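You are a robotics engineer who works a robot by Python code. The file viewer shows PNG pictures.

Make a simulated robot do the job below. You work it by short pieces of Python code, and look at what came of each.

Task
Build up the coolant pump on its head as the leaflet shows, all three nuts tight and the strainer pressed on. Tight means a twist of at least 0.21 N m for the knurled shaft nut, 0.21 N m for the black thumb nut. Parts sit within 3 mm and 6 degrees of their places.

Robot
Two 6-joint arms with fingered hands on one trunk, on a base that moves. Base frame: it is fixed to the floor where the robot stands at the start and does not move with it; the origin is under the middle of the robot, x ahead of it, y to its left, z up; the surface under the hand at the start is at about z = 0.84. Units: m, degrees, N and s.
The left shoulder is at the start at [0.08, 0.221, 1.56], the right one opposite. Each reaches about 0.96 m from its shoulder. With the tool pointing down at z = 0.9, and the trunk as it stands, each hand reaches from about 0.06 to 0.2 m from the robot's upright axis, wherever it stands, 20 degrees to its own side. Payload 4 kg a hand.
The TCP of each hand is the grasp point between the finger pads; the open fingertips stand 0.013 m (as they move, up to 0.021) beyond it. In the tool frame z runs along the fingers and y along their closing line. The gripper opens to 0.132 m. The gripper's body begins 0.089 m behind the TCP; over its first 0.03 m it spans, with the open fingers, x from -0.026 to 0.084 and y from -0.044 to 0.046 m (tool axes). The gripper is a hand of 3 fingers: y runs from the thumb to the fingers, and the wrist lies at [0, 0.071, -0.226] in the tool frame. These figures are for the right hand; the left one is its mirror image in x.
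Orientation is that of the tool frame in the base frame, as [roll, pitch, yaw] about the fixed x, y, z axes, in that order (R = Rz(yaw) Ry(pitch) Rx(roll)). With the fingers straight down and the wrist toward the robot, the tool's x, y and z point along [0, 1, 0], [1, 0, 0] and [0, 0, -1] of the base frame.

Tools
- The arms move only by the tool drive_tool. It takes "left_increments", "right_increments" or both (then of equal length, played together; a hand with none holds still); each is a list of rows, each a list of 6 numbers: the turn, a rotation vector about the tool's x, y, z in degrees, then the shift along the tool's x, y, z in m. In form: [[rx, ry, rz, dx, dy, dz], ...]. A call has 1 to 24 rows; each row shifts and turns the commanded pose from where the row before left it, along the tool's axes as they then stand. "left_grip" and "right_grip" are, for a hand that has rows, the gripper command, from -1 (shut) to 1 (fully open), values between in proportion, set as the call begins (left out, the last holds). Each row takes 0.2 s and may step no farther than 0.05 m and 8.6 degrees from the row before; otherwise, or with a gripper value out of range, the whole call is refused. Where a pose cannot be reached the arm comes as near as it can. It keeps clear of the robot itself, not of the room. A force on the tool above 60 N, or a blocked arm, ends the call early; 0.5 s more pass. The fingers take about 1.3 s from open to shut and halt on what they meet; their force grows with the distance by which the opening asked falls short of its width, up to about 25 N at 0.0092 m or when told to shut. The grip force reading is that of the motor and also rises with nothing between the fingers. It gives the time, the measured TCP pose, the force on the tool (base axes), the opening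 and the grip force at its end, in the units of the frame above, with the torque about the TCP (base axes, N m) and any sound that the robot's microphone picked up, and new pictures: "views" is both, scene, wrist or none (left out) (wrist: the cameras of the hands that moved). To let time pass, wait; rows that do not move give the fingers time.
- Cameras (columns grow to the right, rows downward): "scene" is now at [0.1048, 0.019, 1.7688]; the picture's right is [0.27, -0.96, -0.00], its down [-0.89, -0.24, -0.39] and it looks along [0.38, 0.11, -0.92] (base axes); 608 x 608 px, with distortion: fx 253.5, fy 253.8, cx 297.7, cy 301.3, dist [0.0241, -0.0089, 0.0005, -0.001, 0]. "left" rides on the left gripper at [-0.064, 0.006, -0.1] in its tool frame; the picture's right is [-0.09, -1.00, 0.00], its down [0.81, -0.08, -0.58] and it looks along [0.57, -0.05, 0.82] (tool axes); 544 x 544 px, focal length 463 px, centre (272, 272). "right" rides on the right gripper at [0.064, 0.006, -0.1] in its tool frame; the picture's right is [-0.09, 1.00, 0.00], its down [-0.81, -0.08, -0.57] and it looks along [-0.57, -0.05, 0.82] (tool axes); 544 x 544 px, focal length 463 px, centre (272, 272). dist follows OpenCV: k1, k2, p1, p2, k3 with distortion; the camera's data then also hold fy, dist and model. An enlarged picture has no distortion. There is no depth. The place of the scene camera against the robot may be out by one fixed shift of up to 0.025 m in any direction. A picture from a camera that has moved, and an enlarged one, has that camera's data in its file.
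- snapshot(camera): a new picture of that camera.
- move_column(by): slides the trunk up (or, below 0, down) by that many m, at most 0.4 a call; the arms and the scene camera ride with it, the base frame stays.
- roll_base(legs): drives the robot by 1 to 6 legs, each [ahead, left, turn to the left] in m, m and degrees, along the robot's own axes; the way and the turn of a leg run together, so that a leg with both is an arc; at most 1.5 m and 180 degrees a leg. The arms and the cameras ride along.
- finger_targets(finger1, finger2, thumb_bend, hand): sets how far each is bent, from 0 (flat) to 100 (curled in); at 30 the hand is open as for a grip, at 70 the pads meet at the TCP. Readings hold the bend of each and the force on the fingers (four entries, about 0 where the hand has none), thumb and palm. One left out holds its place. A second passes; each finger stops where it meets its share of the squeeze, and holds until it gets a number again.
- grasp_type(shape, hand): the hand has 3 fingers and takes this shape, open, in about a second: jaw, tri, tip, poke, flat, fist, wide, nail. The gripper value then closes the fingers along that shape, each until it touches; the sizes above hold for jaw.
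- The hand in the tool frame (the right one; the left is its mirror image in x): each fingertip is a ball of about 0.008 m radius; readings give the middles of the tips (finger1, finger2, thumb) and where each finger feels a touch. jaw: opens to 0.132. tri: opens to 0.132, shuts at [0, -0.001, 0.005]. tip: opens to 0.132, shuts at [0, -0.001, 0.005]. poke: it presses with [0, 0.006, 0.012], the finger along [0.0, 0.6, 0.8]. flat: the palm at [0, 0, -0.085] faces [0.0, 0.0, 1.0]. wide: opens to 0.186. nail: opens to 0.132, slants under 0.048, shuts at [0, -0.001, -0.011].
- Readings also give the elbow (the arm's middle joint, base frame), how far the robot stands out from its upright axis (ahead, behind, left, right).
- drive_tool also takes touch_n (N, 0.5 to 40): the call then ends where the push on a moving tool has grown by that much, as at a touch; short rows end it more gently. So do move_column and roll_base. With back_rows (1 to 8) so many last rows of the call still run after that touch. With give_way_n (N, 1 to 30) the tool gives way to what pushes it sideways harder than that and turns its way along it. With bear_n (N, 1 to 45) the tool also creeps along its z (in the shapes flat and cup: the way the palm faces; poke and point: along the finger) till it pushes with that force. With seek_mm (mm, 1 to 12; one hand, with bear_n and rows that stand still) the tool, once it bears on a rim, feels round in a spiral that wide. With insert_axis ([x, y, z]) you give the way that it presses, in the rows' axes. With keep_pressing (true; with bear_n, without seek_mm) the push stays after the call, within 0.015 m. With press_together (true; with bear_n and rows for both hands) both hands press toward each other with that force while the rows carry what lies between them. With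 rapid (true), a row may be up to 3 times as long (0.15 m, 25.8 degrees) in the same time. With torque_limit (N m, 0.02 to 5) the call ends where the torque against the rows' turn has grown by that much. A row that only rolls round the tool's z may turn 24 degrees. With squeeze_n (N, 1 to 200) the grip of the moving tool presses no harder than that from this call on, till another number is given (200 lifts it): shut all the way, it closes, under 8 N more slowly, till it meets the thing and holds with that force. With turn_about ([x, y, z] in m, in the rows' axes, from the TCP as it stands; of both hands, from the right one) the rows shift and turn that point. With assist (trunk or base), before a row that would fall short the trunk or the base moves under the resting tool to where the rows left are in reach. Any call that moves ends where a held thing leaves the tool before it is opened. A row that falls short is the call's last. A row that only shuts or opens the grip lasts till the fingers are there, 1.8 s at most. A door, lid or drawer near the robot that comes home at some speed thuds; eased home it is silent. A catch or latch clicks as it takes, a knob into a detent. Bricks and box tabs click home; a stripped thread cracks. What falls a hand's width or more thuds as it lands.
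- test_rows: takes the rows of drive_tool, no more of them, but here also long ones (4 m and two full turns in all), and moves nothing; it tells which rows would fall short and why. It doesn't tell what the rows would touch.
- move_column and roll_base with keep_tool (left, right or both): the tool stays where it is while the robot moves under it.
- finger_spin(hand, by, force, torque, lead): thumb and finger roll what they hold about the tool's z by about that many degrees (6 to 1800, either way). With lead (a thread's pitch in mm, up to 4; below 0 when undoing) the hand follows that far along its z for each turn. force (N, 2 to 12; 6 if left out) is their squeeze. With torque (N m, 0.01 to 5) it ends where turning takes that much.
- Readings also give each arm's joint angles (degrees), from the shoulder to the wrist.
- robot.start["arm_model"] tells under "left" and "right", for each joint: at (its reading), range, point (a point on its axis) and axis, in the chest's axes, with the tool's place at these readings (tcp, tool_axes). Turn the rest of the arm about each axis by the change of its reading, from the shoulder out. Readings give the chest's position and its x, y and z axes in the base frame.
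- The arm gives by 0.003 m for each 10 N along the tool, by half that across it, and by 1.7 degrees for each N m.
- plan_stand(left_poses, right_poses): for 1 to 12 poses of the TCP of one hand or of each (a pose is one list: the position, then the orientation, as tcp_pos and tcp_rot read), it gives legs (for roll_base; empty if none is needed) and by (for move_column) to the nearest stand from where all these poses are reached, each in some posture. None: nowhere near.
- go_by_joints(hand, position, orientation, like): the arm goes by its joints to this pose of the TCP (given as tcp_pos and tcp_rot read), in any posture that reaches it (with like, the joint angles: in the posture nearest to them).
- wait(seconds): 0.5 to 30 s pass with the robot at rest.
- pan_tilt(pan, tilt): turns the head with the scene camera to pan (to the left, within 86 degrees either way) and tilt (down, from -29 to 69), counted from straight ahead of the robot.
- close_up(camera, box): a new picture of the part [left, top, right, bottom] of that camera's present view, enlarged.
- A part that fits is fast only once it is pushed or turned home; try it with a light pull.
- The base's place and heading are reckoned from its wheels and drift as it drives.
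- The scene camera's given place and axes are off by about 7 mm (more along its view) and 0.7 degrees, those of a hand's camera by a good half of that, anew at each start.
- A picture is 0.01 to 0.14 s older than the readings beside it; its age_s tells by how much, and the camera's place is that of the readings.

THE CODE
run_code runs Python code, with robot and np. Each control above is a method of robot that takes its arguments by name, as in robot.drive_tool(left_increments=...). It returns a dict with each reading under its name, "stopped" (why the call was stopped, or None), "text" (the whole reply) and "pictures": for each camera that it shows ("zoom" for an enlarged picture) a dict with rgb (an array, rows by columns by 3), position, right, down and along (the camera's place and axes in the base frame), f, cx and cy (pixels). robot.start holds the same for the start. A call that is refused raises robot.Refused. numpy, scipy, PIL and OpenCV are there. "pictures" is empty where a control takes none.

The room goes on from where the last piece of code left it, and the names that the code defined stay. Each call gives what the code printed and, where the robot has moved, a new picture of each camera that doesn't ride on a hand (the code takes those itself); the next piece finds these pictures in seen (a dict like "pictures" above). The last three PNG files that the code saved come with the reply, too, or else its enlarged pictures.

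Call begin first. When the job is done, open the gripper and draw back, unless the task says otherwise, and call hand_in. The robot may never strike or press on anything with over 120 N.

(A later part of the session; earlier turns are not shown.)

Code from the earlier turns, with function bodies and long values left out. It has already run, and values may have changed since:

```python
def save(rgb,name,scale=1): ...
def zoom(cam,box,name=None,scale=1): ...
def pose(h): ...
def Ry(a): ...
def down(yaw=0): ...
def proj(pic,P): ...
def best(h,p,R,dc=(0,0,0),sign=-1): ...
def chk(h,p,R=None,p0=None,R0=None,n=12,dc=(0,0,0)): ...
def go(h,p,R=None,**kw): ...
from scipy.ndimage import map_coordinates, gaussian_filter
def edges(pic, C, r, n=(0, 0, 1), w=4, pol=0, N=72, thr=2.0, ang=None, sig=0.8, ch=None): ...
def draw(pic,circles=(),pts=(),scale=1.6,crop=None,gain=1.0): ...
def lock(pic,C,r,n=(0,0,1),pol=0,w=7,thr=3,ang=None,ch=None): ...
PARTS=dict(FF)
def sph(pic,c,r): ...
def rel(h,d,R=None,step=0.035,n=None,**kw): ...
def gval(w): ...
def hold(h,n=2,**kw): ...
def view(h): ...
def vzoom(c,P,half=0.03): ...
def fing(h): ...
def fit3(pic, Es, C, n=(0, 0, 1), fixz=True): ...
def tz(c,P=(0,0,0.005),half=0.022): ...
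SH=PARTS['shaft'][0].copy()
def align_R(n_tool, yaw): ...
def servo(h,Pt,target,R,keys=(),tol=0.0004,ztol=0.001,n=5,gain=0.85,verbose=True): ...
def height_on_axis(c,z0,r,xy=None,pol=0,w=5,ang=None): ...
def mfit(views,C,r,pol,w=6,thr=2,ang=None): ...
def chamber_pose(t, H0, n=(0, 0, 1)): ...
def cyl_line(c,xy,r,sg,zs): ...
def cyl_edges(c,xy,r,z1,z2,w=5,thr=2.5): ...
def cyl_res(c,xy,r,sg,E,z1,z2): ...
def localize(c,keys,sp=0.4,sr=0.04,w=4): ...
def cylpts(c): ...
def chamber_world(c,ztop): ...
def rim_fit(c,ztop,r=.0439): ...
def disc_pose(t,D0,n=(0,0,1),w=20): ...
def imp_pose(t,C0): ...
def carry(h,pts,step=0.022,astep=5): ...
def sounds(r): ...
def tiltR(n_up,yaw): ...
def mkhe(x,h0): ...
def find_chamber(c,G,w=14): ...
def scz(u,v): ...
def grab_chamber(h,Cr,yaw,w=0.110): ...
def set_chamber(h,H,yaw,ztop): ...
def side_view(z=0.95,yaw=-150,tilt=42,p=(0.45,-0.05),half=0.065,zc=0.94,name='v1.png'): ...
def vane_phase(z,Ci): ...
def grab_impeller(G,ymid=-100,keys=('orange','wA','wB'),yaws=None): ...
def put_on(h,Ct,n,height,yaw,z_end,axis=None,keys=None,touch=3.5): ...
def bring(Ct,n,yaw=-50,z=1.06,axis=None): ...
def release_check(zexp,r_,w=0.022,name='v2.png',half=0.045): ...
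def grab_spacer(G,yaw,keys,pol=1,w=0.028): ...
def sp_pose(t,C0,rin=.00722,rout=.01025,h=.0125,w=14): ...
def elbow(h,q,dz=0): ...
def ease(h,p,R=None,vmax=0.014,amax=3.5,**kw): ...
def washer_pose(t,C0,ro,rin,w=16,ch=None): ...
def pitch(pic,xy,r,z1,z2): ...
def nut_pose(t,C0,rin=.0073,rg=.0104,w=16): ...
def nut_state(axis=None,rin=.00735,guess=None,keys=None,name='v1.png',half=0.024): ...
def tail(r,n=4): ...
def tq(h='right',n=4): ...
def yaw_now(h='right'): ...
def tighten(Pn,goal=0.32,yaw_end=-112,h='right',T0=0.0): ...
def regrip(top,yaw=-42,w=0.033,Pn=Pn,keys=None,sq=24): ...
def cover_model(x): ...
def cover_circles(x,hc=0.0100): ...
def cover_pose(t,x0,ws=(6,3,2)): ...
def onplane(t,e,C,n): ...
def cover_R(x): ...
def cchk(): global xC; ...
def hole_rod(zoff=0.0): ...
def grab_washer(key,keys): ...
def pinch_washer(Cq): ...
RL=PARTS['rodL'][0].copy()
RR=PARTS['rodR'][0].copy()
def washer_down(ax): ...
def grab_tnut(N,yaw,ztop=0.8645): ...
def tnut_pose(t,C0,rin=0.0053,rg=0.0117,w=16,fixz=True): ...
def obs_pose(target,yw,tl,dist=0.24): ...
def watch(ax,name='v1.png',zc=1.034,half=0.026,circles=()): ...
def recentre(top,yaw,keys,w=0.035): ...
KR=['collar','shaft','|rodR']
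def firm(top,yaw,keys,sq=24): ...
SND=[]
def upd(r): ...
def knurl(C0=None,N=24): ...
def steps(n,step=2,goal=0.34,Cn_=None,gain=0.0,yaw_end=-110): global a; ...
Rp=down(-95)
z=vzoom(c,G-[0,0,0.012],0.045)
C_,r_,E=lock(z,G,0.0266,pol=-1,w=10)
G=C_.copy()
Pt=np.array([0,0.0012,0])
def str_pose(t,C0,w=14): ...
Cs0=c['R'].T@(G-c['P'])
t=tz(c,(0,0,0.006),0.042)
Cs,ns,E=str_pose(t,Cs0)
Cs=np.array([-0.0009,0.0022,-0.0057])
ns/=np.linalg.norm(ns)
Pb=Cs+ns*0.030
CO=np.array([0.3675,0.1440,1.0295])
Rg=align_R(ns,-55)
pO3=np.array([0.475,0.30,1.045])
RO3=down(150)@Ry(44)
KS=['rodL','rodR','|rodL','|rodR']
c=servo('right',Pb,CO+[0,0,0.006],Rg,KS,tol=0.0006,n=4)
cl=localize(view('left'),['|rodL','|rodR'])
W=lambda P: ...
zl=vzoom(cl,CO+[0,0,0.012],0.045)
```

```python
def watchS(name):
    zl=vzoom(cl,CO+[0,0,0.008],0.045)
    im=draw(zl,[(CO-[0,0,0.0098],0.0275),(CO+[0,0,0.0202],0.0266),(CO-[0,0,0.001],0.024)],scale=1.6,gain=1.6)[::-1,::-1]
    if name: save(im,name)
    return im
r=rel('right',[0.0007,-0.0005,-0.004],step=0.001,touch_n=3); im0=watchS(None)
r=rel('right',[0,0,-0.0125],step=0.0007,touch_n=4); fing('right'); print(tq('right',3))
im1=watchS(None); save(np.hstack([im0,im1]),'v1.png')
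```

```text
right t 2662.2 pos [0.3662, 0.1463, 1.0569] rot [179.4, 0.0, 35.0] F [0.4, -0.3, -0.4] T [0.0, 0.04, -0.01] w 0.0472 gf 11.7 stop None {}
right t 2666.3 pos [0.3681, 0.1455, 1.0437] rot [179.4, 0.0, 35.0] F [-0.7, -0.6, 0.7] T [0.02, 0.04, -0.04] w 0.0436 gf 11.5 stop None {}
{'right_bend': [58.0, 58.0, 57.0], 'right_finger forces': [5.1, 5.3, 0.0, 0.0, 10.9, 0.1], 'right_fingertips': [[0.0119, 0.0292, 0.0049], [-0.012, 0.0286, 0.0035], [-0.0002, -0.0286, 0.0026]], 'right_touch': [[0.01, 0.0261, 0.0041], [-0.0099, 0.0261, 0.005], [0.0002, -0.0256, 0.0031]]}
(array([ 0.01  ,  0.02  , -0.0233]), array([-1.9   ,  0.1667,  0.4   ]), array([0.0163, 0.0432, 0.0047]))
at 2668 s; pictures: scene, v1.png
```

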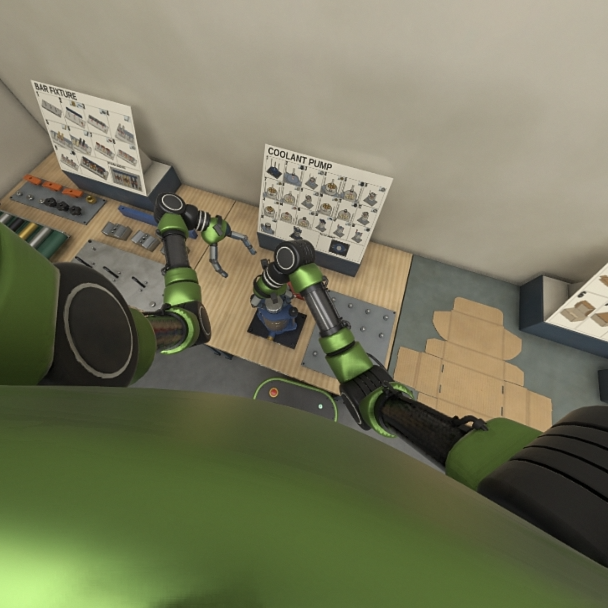

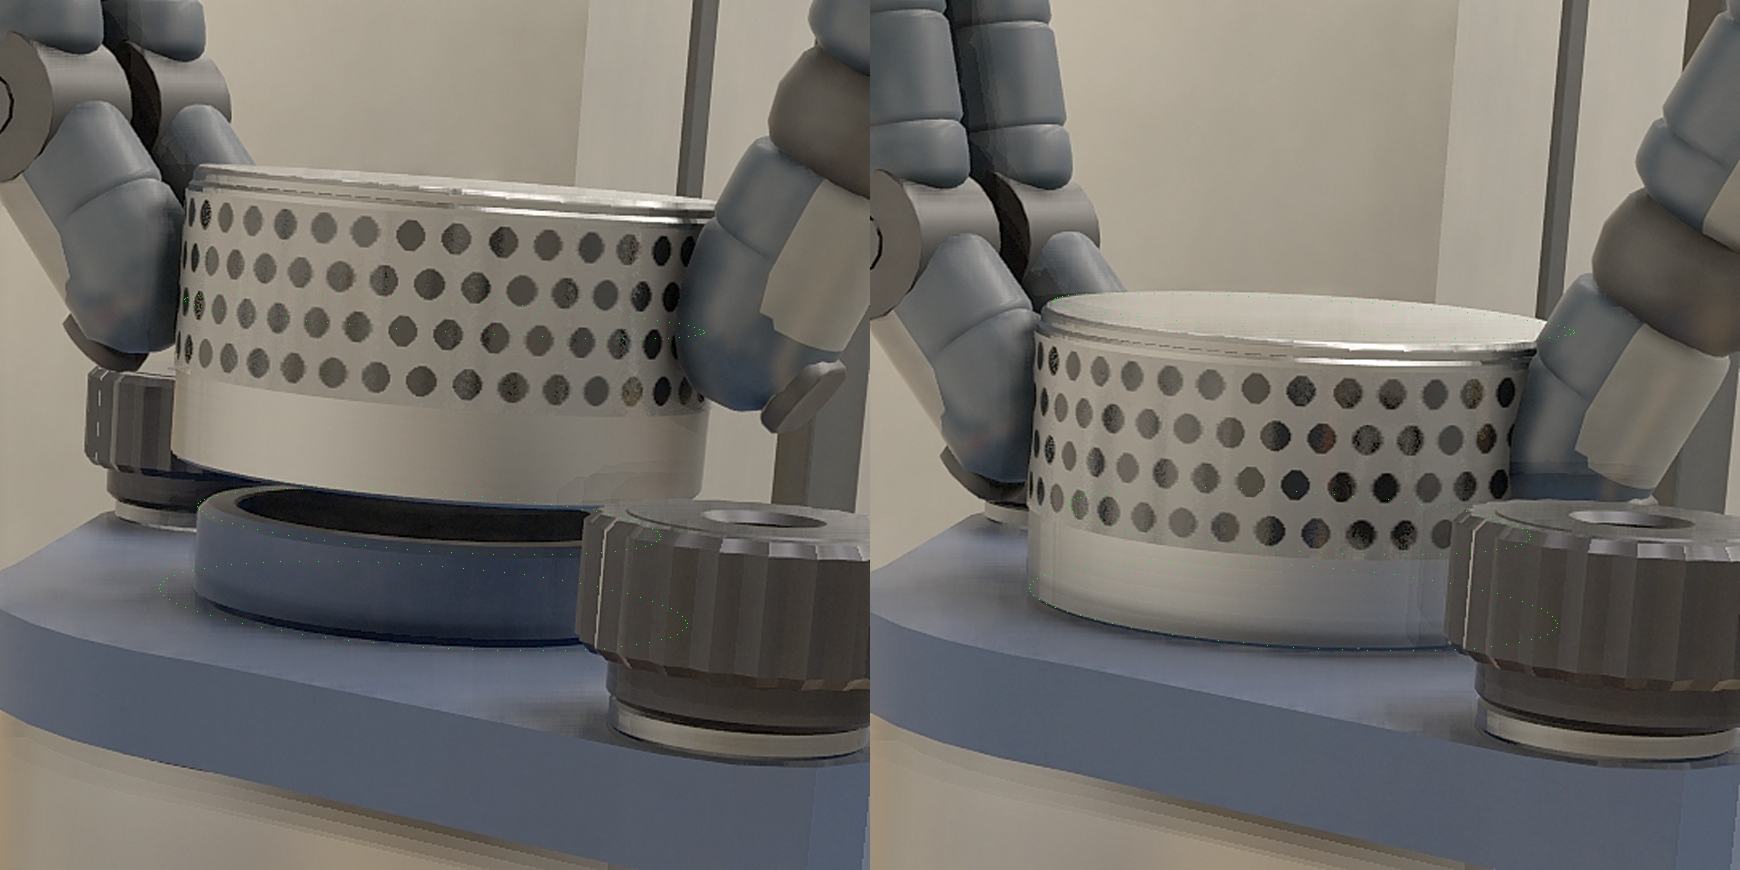

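```python
r=hold('right',2,grip=-1,squeeze_n=20); fing('right')
r=hold('right',8,bear_n=8); print(sounds(r)); fing('right')
r=hold('right',8,bear_n=15); print(sounds(r)); fing('right')
watchS('v1.png'); print(SND)
```

```text
right t 2668.4 pos [0.3681, 0.1454, 1.0434] rot [179.4, 0.0, 35.0] F [-1.5, -0.3, 0.3] T [0.01, 0.03, -0.01] w 0.0427 gf 19.2 stop None {}
{'right_bend': [58.0, 58.0, 57.0], 'right_finger forces': [8.3, 9.0, 0.1, 0.1, 18.0, 0.0], 'right_fingertips': [[0.0121, 0.0274, 0.0054], [-0.0123, 0.028, 0.0052], [-0.0002, -0.0286, 0.0026]], 'right_touch': [[0.0108, 0.0263, 0.0049], [-0.0095, 0.0261, 0.0044], [0.0001, -0.0267, 0.0031]]}
right t 2670.2 pos [0.3681, 0.1447, 1.0418] rot [179.4, -0.1, 35.0] F [-2.2, -0.5, 7.2] T [-0.01, -0.03, -0.03] w 0.0423 gf 20.4 stop None {}
[]
{'right_bend': [58.0, 58.0, 57.0], 'right_finger forces': [8.9, 10.2, 0.0, 0.0, 18.9, 0.1], 'right_fingertips': [[0.0121, 0.0274, 0.0054], [-0.0118, 0.0291, 0.0051], [-0.0002, -0.0286, 0.0026]], 'right_touch': [[0.0113, 0.026, 0.0049], [-0.0108, 0.0261, 0.0056], [-0.0005, -0.0261, 0.0029]]}
SOUND ['heard: snap']
right t 2672.0 pos [0.368, 0.146, 1.0414] rot [179.5, -0.2, 35.0] F [-2.1, -1.9, 15.2] T [-0.06, 0.01, -0.04] w 0.0424 gf 19.8 stop None {}
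['heard: snap']
{'right_bend': [58.0, 58.0, 57.0], 'right_finger forces': [9.4, 10.9, 0.0, 0.1, 19.6, 0.1], 'right_fingertips': [[0.0121, 0.0274, 0.0054], [-0.0118, 0.0291, 0.0051], [-0.0002, -0.0286, 0.0026]], 'right_touch': [[0.0115, 0.0262, 0.0056], [-0.0098, 0.0254, 0.0048], [0.0001, -0.0255, 0.0027]]}
[['heard: snap']]
at 2672 s; pictures: scene, v1.png
```

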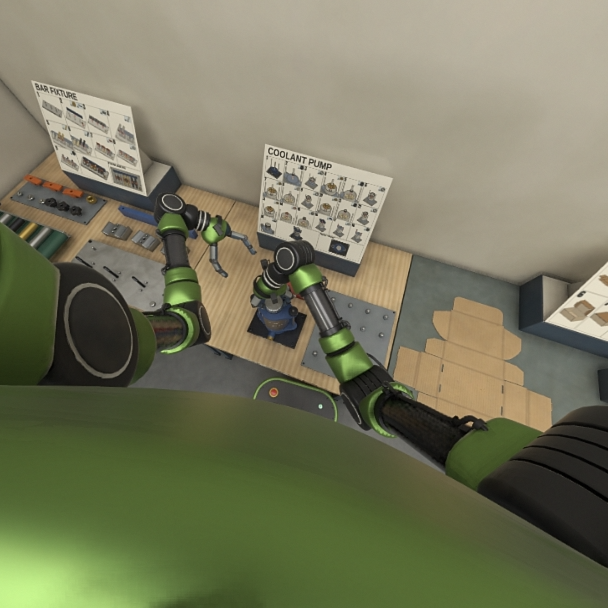

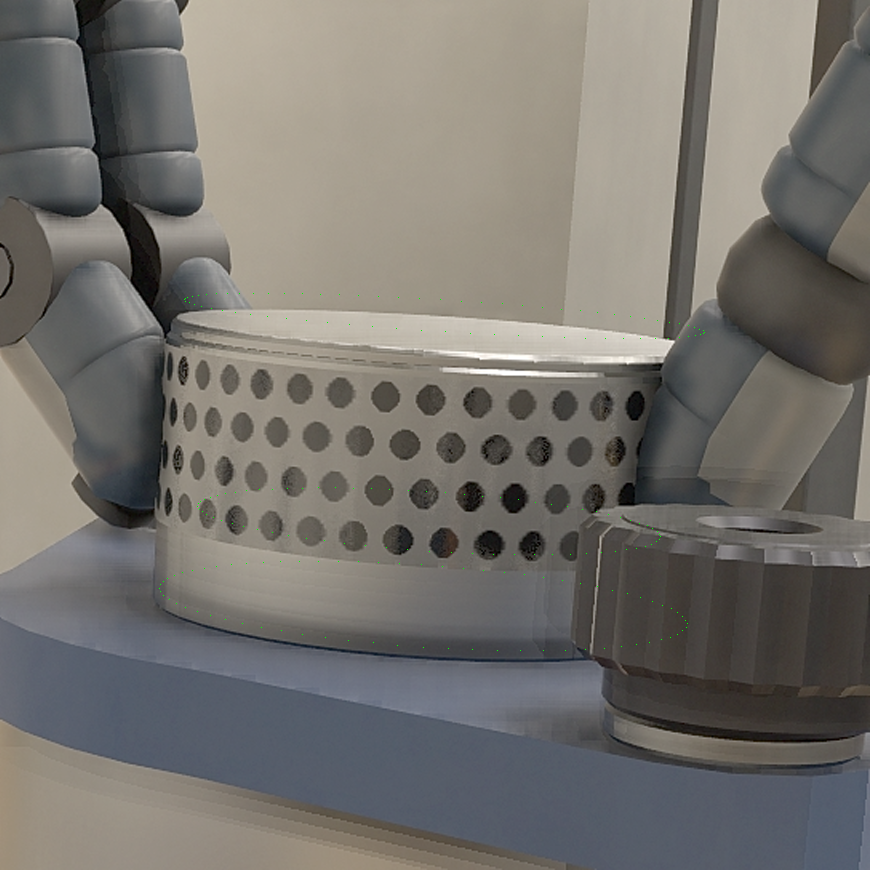

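```python
F=tq('right',2)[1]; print(F,pose('right')[0])
for k in range(14):
    if F[2]<-2.5: break
    dz=0.0008 if F[2]>5 else 0.0004
    r=rel('right',[0,0,dz],quiet=True); F=tq('right',2)[1]; print(F.round(1),pose('right')[0][2],r['stopped'] or '')
im=watchS('v1.png'); print(SND)
```

```text
[-2.95 -2.55 13.7 ] [0.368  0.146  1.0415]
[-3.2 -1.8 12.5] 1.0415 
[-1.8 -3.6 11.3] 1.0416 
[-2.2 -2.3  8.8] 1.0418 
[-2.9 -1.4  7. ] 1.0414 
[-2.4 -1.   7.1] 1.0414 
[-2.2 -0.6  4.2] 1.0417 
[-3.  -0.8  4.1] 1.0417 
[-4.2 -0.8  4.1] 1.0417 
[-4.  -0.9  4.4] 1.0417 
[-2.4 -0.2  1.5] 1.0418 
[-2.  -0.1  2. ] 1.0418 
[-3.6  0.3  0.3] 1.0425 
[-3.6 -1.8  1.1] 1.0425 
[-3.3 -0.9  0.7] 1.0425 
[['heard: snap']]
at 2693 s; pictures: scene, v1.png
```

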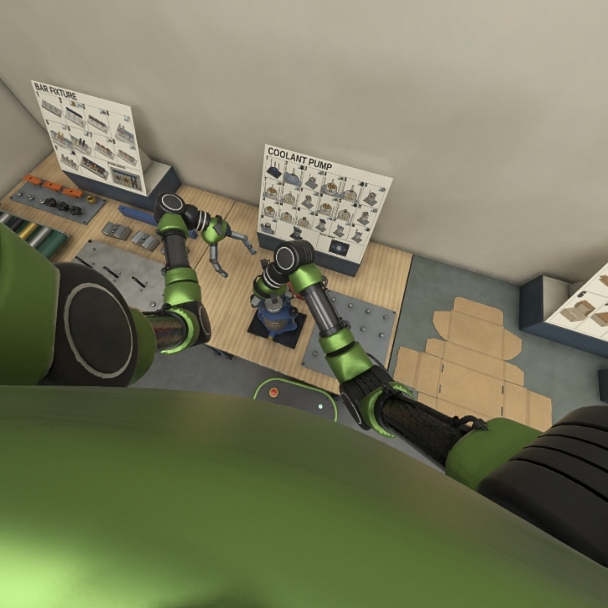

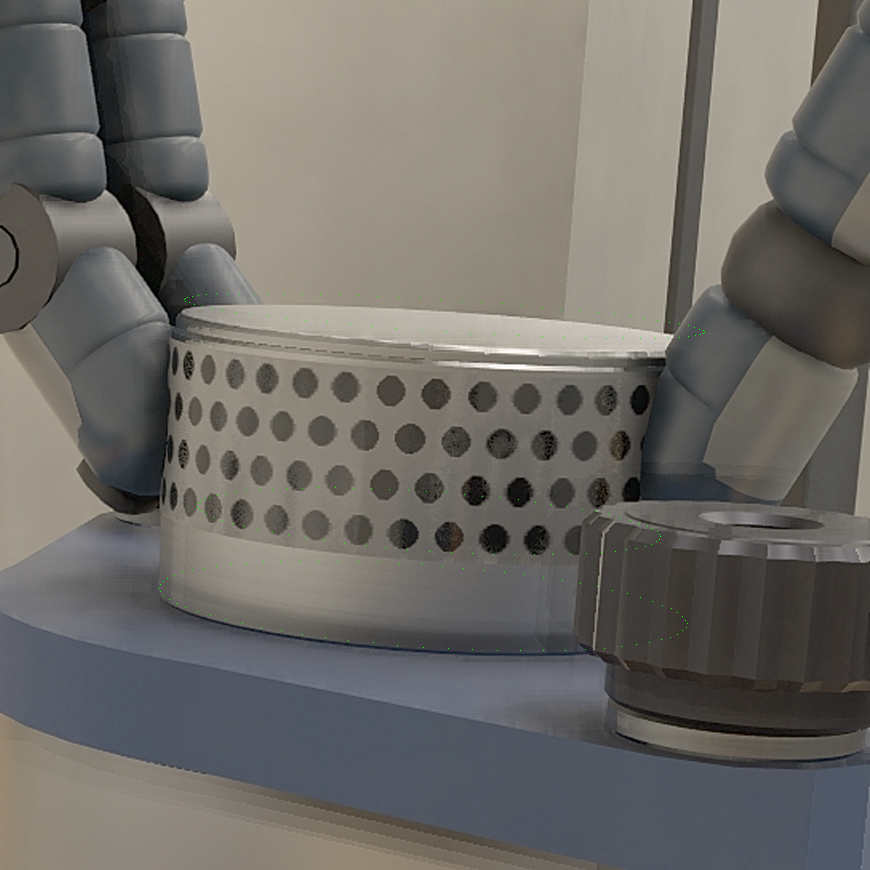

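```python
for k in range(8):
    r=rel('right',[0,0,0.0005],quiet=True); F=tq('right',2)[1]; print(F.round(1),pose('right')[0][2],r['stopped'] or '')
    if F[2]<-2.3: break
im=watchS('v1.png'); print(SND)
```

```text
[-3.2 -1.6  1.1] 1.0425 
[-2.4  0.1 -3.6] 1.0429 
[['heard: snap']]
at 2695 s; pictures: scene, v1.png
```

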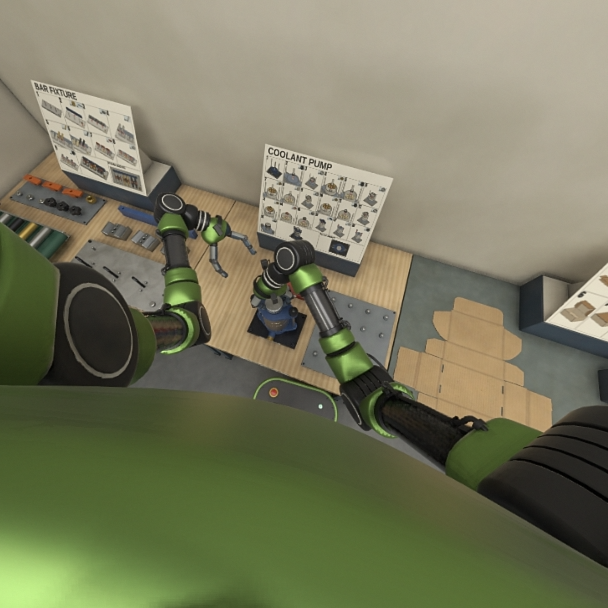

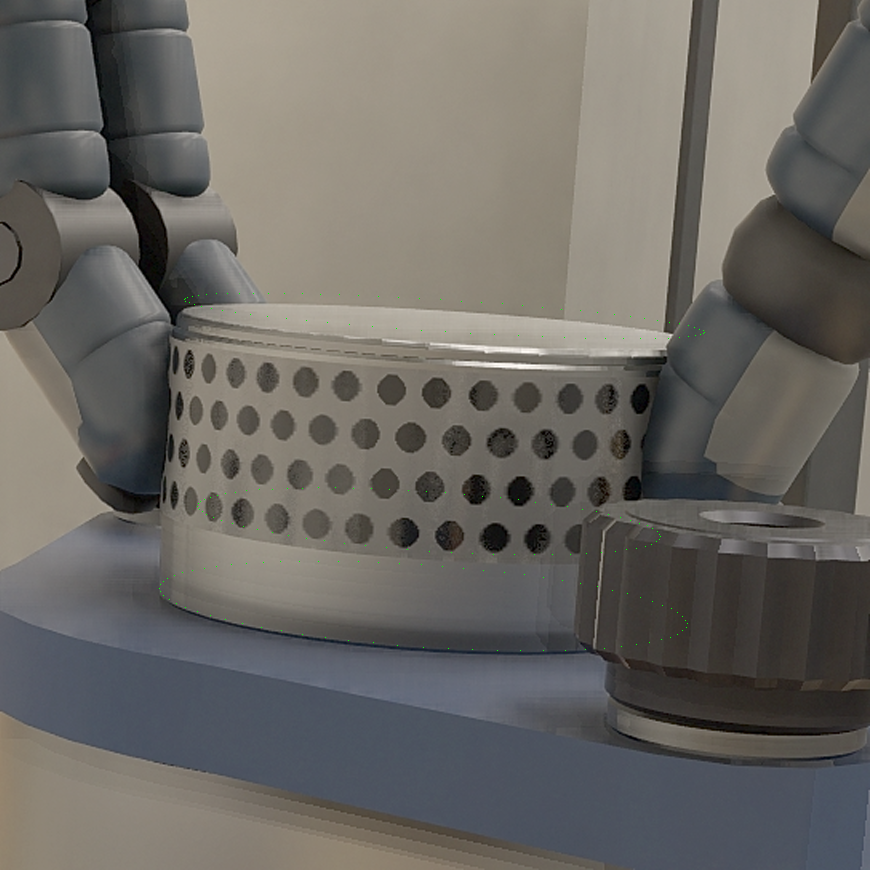

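```python
rel('right',[0,0,-0.001],quiet=True)
r=hold('right',3,grip=gval(0.066)); fing('right')
r=rel('right',[0,0,0.042],step=0.005,touch_n=5)
c=localize(view('right'),KS); print(c['used'],c['corr'])
g=CO+[0,0,0.0195]; z=vzoom(c,g,0.04); C_,r_,E=lock(z,g,0.0266,pol=0,w=8); print('strainer top',C_,r_,len(E))
save(draw(c,[(C_,r_)],gain=1.4),'v2.png')
go('right',[0.40,-0.05,1.075],down(-95),quiet=True)
zl=vzoom(cl,np.r_[SH[:2],0.965],0.125); save(draw(zl,scale=2,gain=1.5)[::-1,::-1],'v1.png')
c2,zz=side_view(z=0.99,zc=0.96,half=0.115)
save(draw(zz,scale=2,gain=1.4)[::-1,::-1],'v3.png'); print(SND)
```

```text
right t 2697.4 pos [0.3671, 0.146, 1.0429] rot [179.5, 0.1, 35.0] F [-0.5, 0.8, -0.3] T [-0.01, 0.0, -0.03] w 0.0654 gf 0.0 stop None {}
{'right_bend': [50.0, 50.0, 50.0], 'right_finger forces': [0.0, 0.0, 0.0, 0.1, 0.1, 0.0], 'right_fingertips': [[0.0126, 0.0407, 0.0063], [-0.0124, 0.0415, 0.0048], [0.0001, -0.042, 0.0041]]}
right t 2699.8 pos [0.3671, 0.1464, 1.0849] rot [179.5, 0.1, 35.0] F [-0.4, -0.4, 0.3] T [-0.01, -0.01, -0.01] w 0.0654 gf 0.0 stop None {}
['rodL', '|rodL'] [ 0.67  0.41 -0.16]
strainer top [0.3672 0.1434 1.049 ] 0.026456376775943122 65
(np.float64(13.0), np.float64(3.2), array([ -1.,   1.,   0.,  91.,  53., -73., 159.]))
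[['heard: snap']]
at 2705 s; pictures: scene, v2.png, v1.png, v3.png
```

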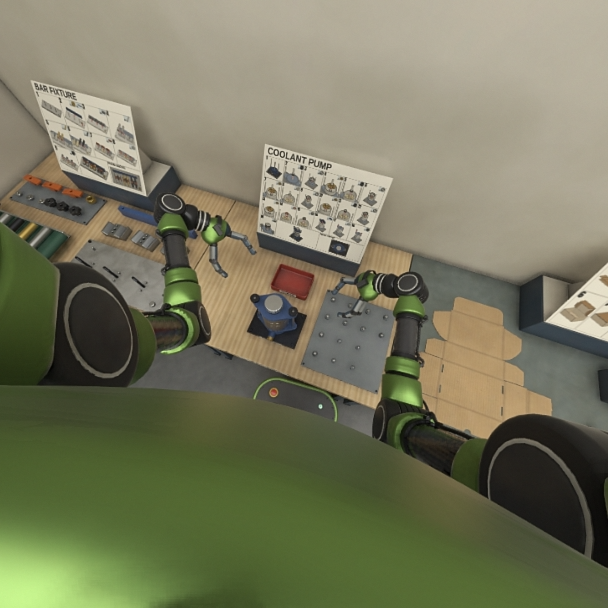

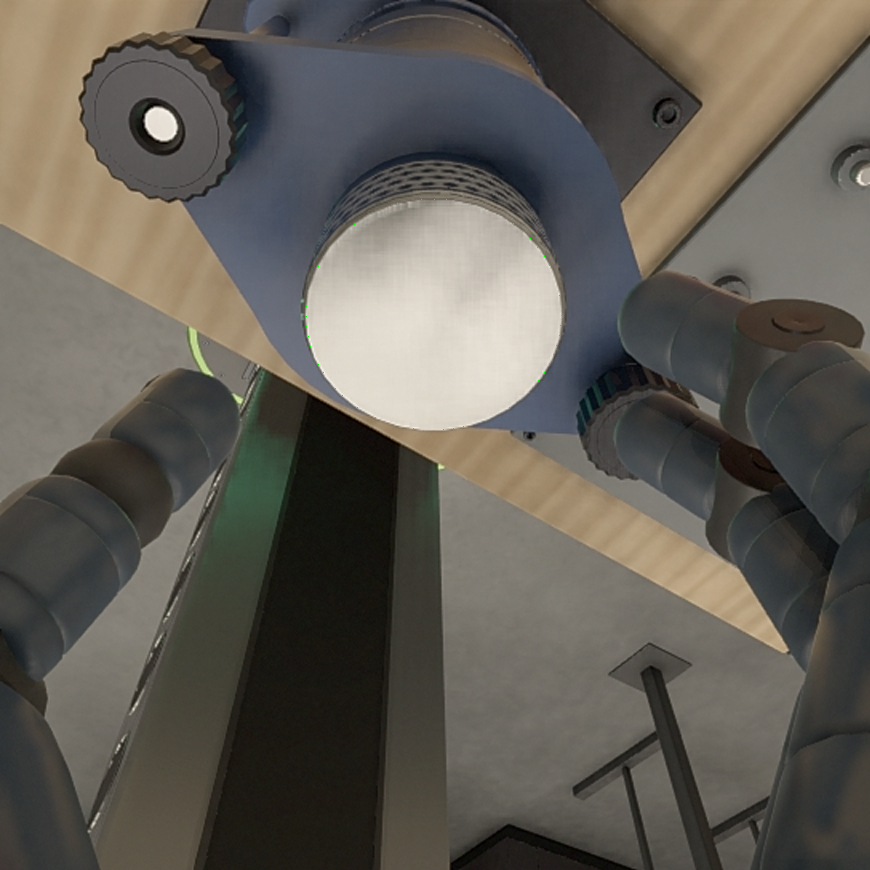

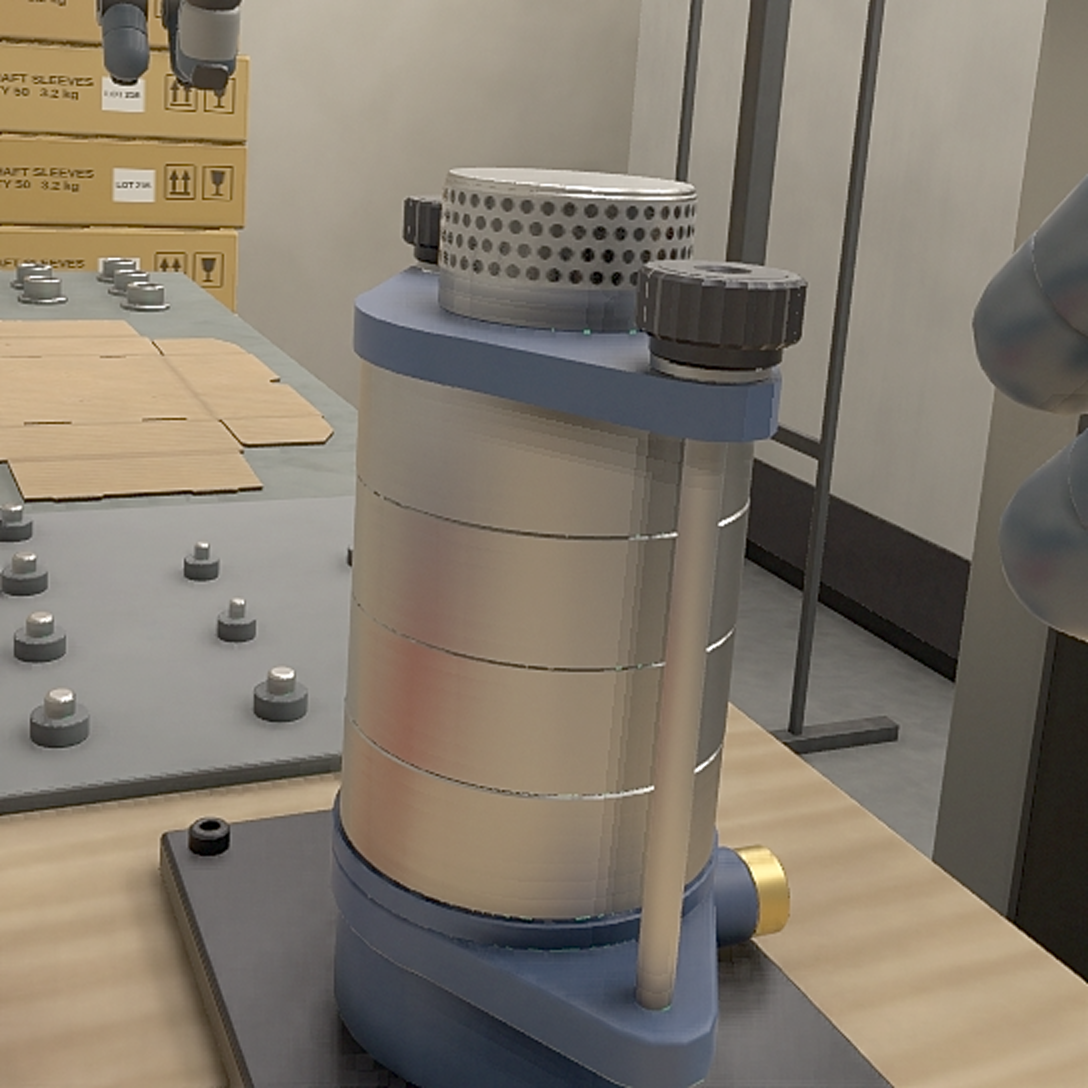

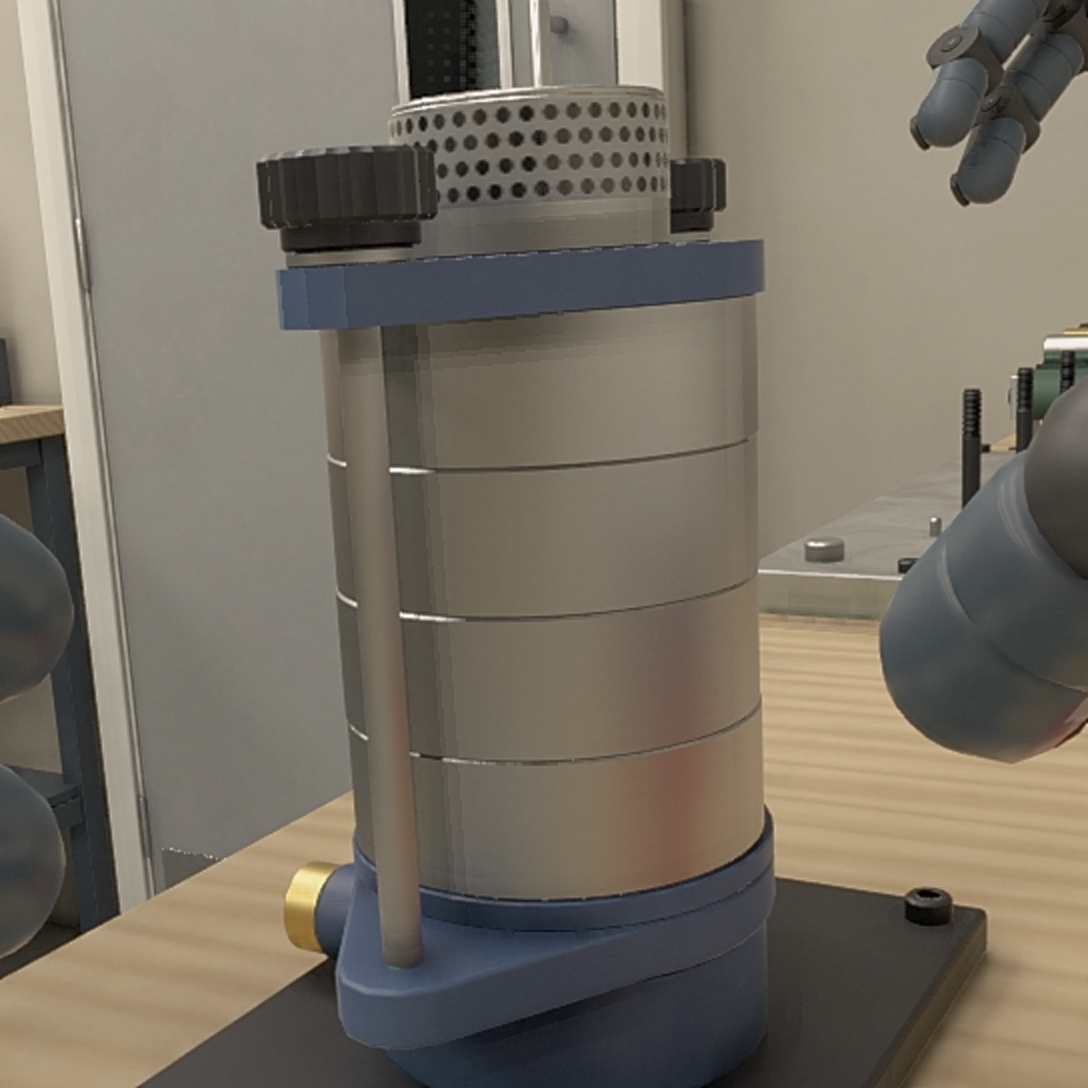

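```python
go('left',(0.46,0.44,1.07),down(140),quiet=True)
go('right',[0.42,-0.05,1.085],down(-100),quiet=True)
def knurl_w(ax,yaw,name):
    go('right',np.r_[ax[:2],1.085],down(yaw),quiet=True)
    c=view('right'); g=np.r_[ax[:2],1.0383]; z=vzoom(c,g,0.024)
    C,rr,E=lock(z,g,0.0053,pol=1,w=24,thr=1.2); C2,r2,E=lock(z,C,0.0117,pol=1,w=5,thr=1.0)
    if C2 is not None and np.linalg.norm(C2-C)<0.0004: C=C2
    Cr,r3,E=lock(z,np.r_[C[:2],1.0357],0.00295,pol=-1,w=12,thr=6)
    o=z['position']; d=Cr-o; k=((C[:2]-o[:2])@d[:2])/(d[:2]@d[:2]); depth=C[2]-(o+k*d)[2]
    gi=gaussian_filter(z['rgb'].astype(float).mean(2),0.8); th=np.radians(np.arange(-45,15,0.25))
    X=C+0.01385*(np.c_[np.cos(th),np.sin(th),0*th]@c['R'].T); U=proj(z,X); v0=map_coordinates(gi,[U[:,1]-.5,U[:,0]-.5],order=1)
    yw=np.degrees(np.arctan2(c['R'][1,0],c['R'][0,0])); ph=np.degrees(np.angle(((v0-v0.mean())*np.exp(24j*th)).sum()))/24
    print(name,'knurl',round((ph-yw)%15,1),'rod below nut top mm',round(depth*1e3,2)); return draw(z,[(C,0.01385),(Cr,r3)],gain=1.6)
a_=knurl_w(RR,-85,'right (was 13.7)'); b_=knurl_w(RL,-70,'left (was 5.7)')
save(np.hstack([a_,b_]),'v1.png')
go('right',[0.40,-0.03,1.09],down(-95),quiet=True); go('right',[0.42,-0.20,1.07],down(-115),grip=1,quiet=True); hold('left',2,grip=1,quiet=True)
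z=zoom('scene',[250,138,400,288],'v2.png',2)
```

```text
right (was 13.7) knurl 12.8 rod below nut top mm 2.31
left (was 5.7) knurl 5.0 rod below nut top mm 2.41
at 2719 s; pictures: scene, v1.png, v2.png
```

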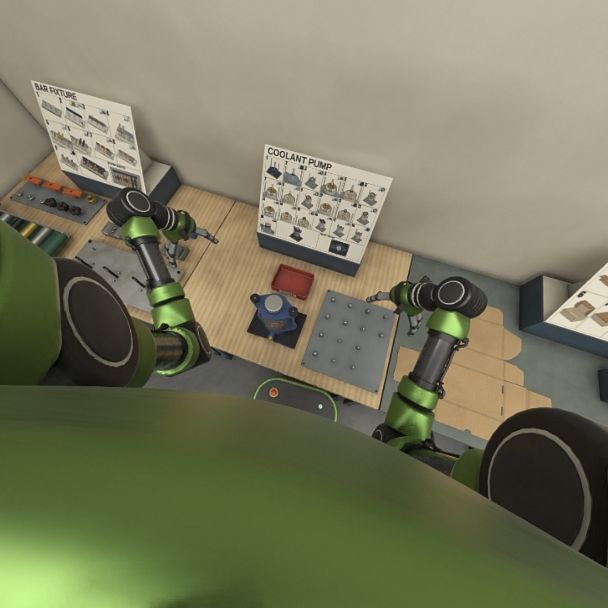

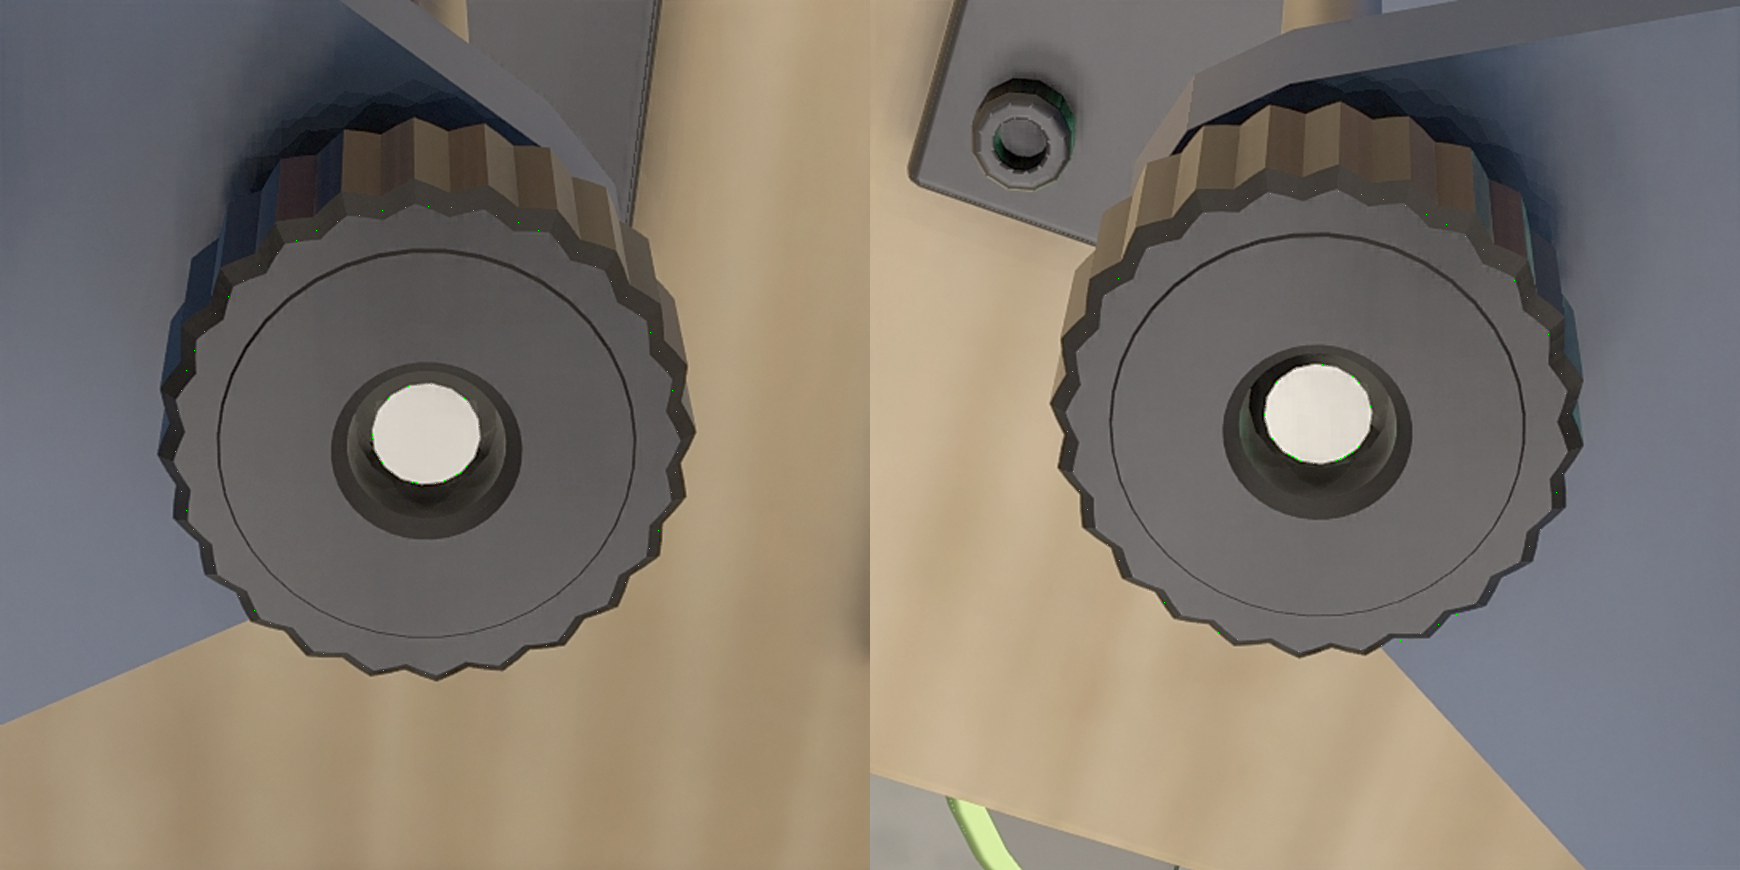

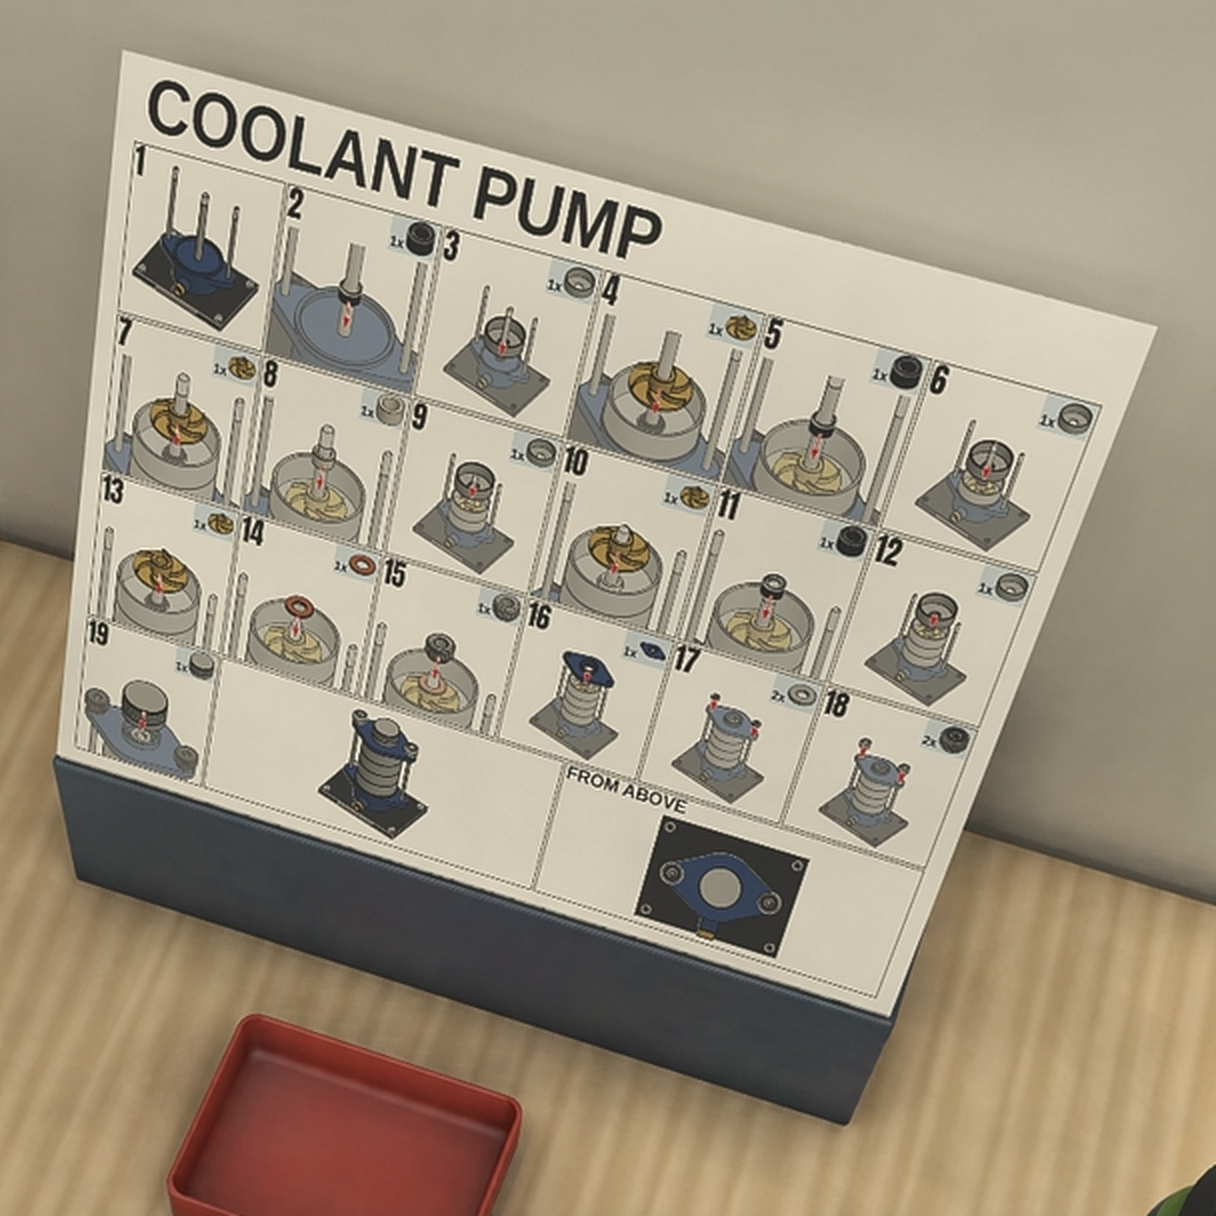

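Request:
hand_in()

```text
Handed in.
```

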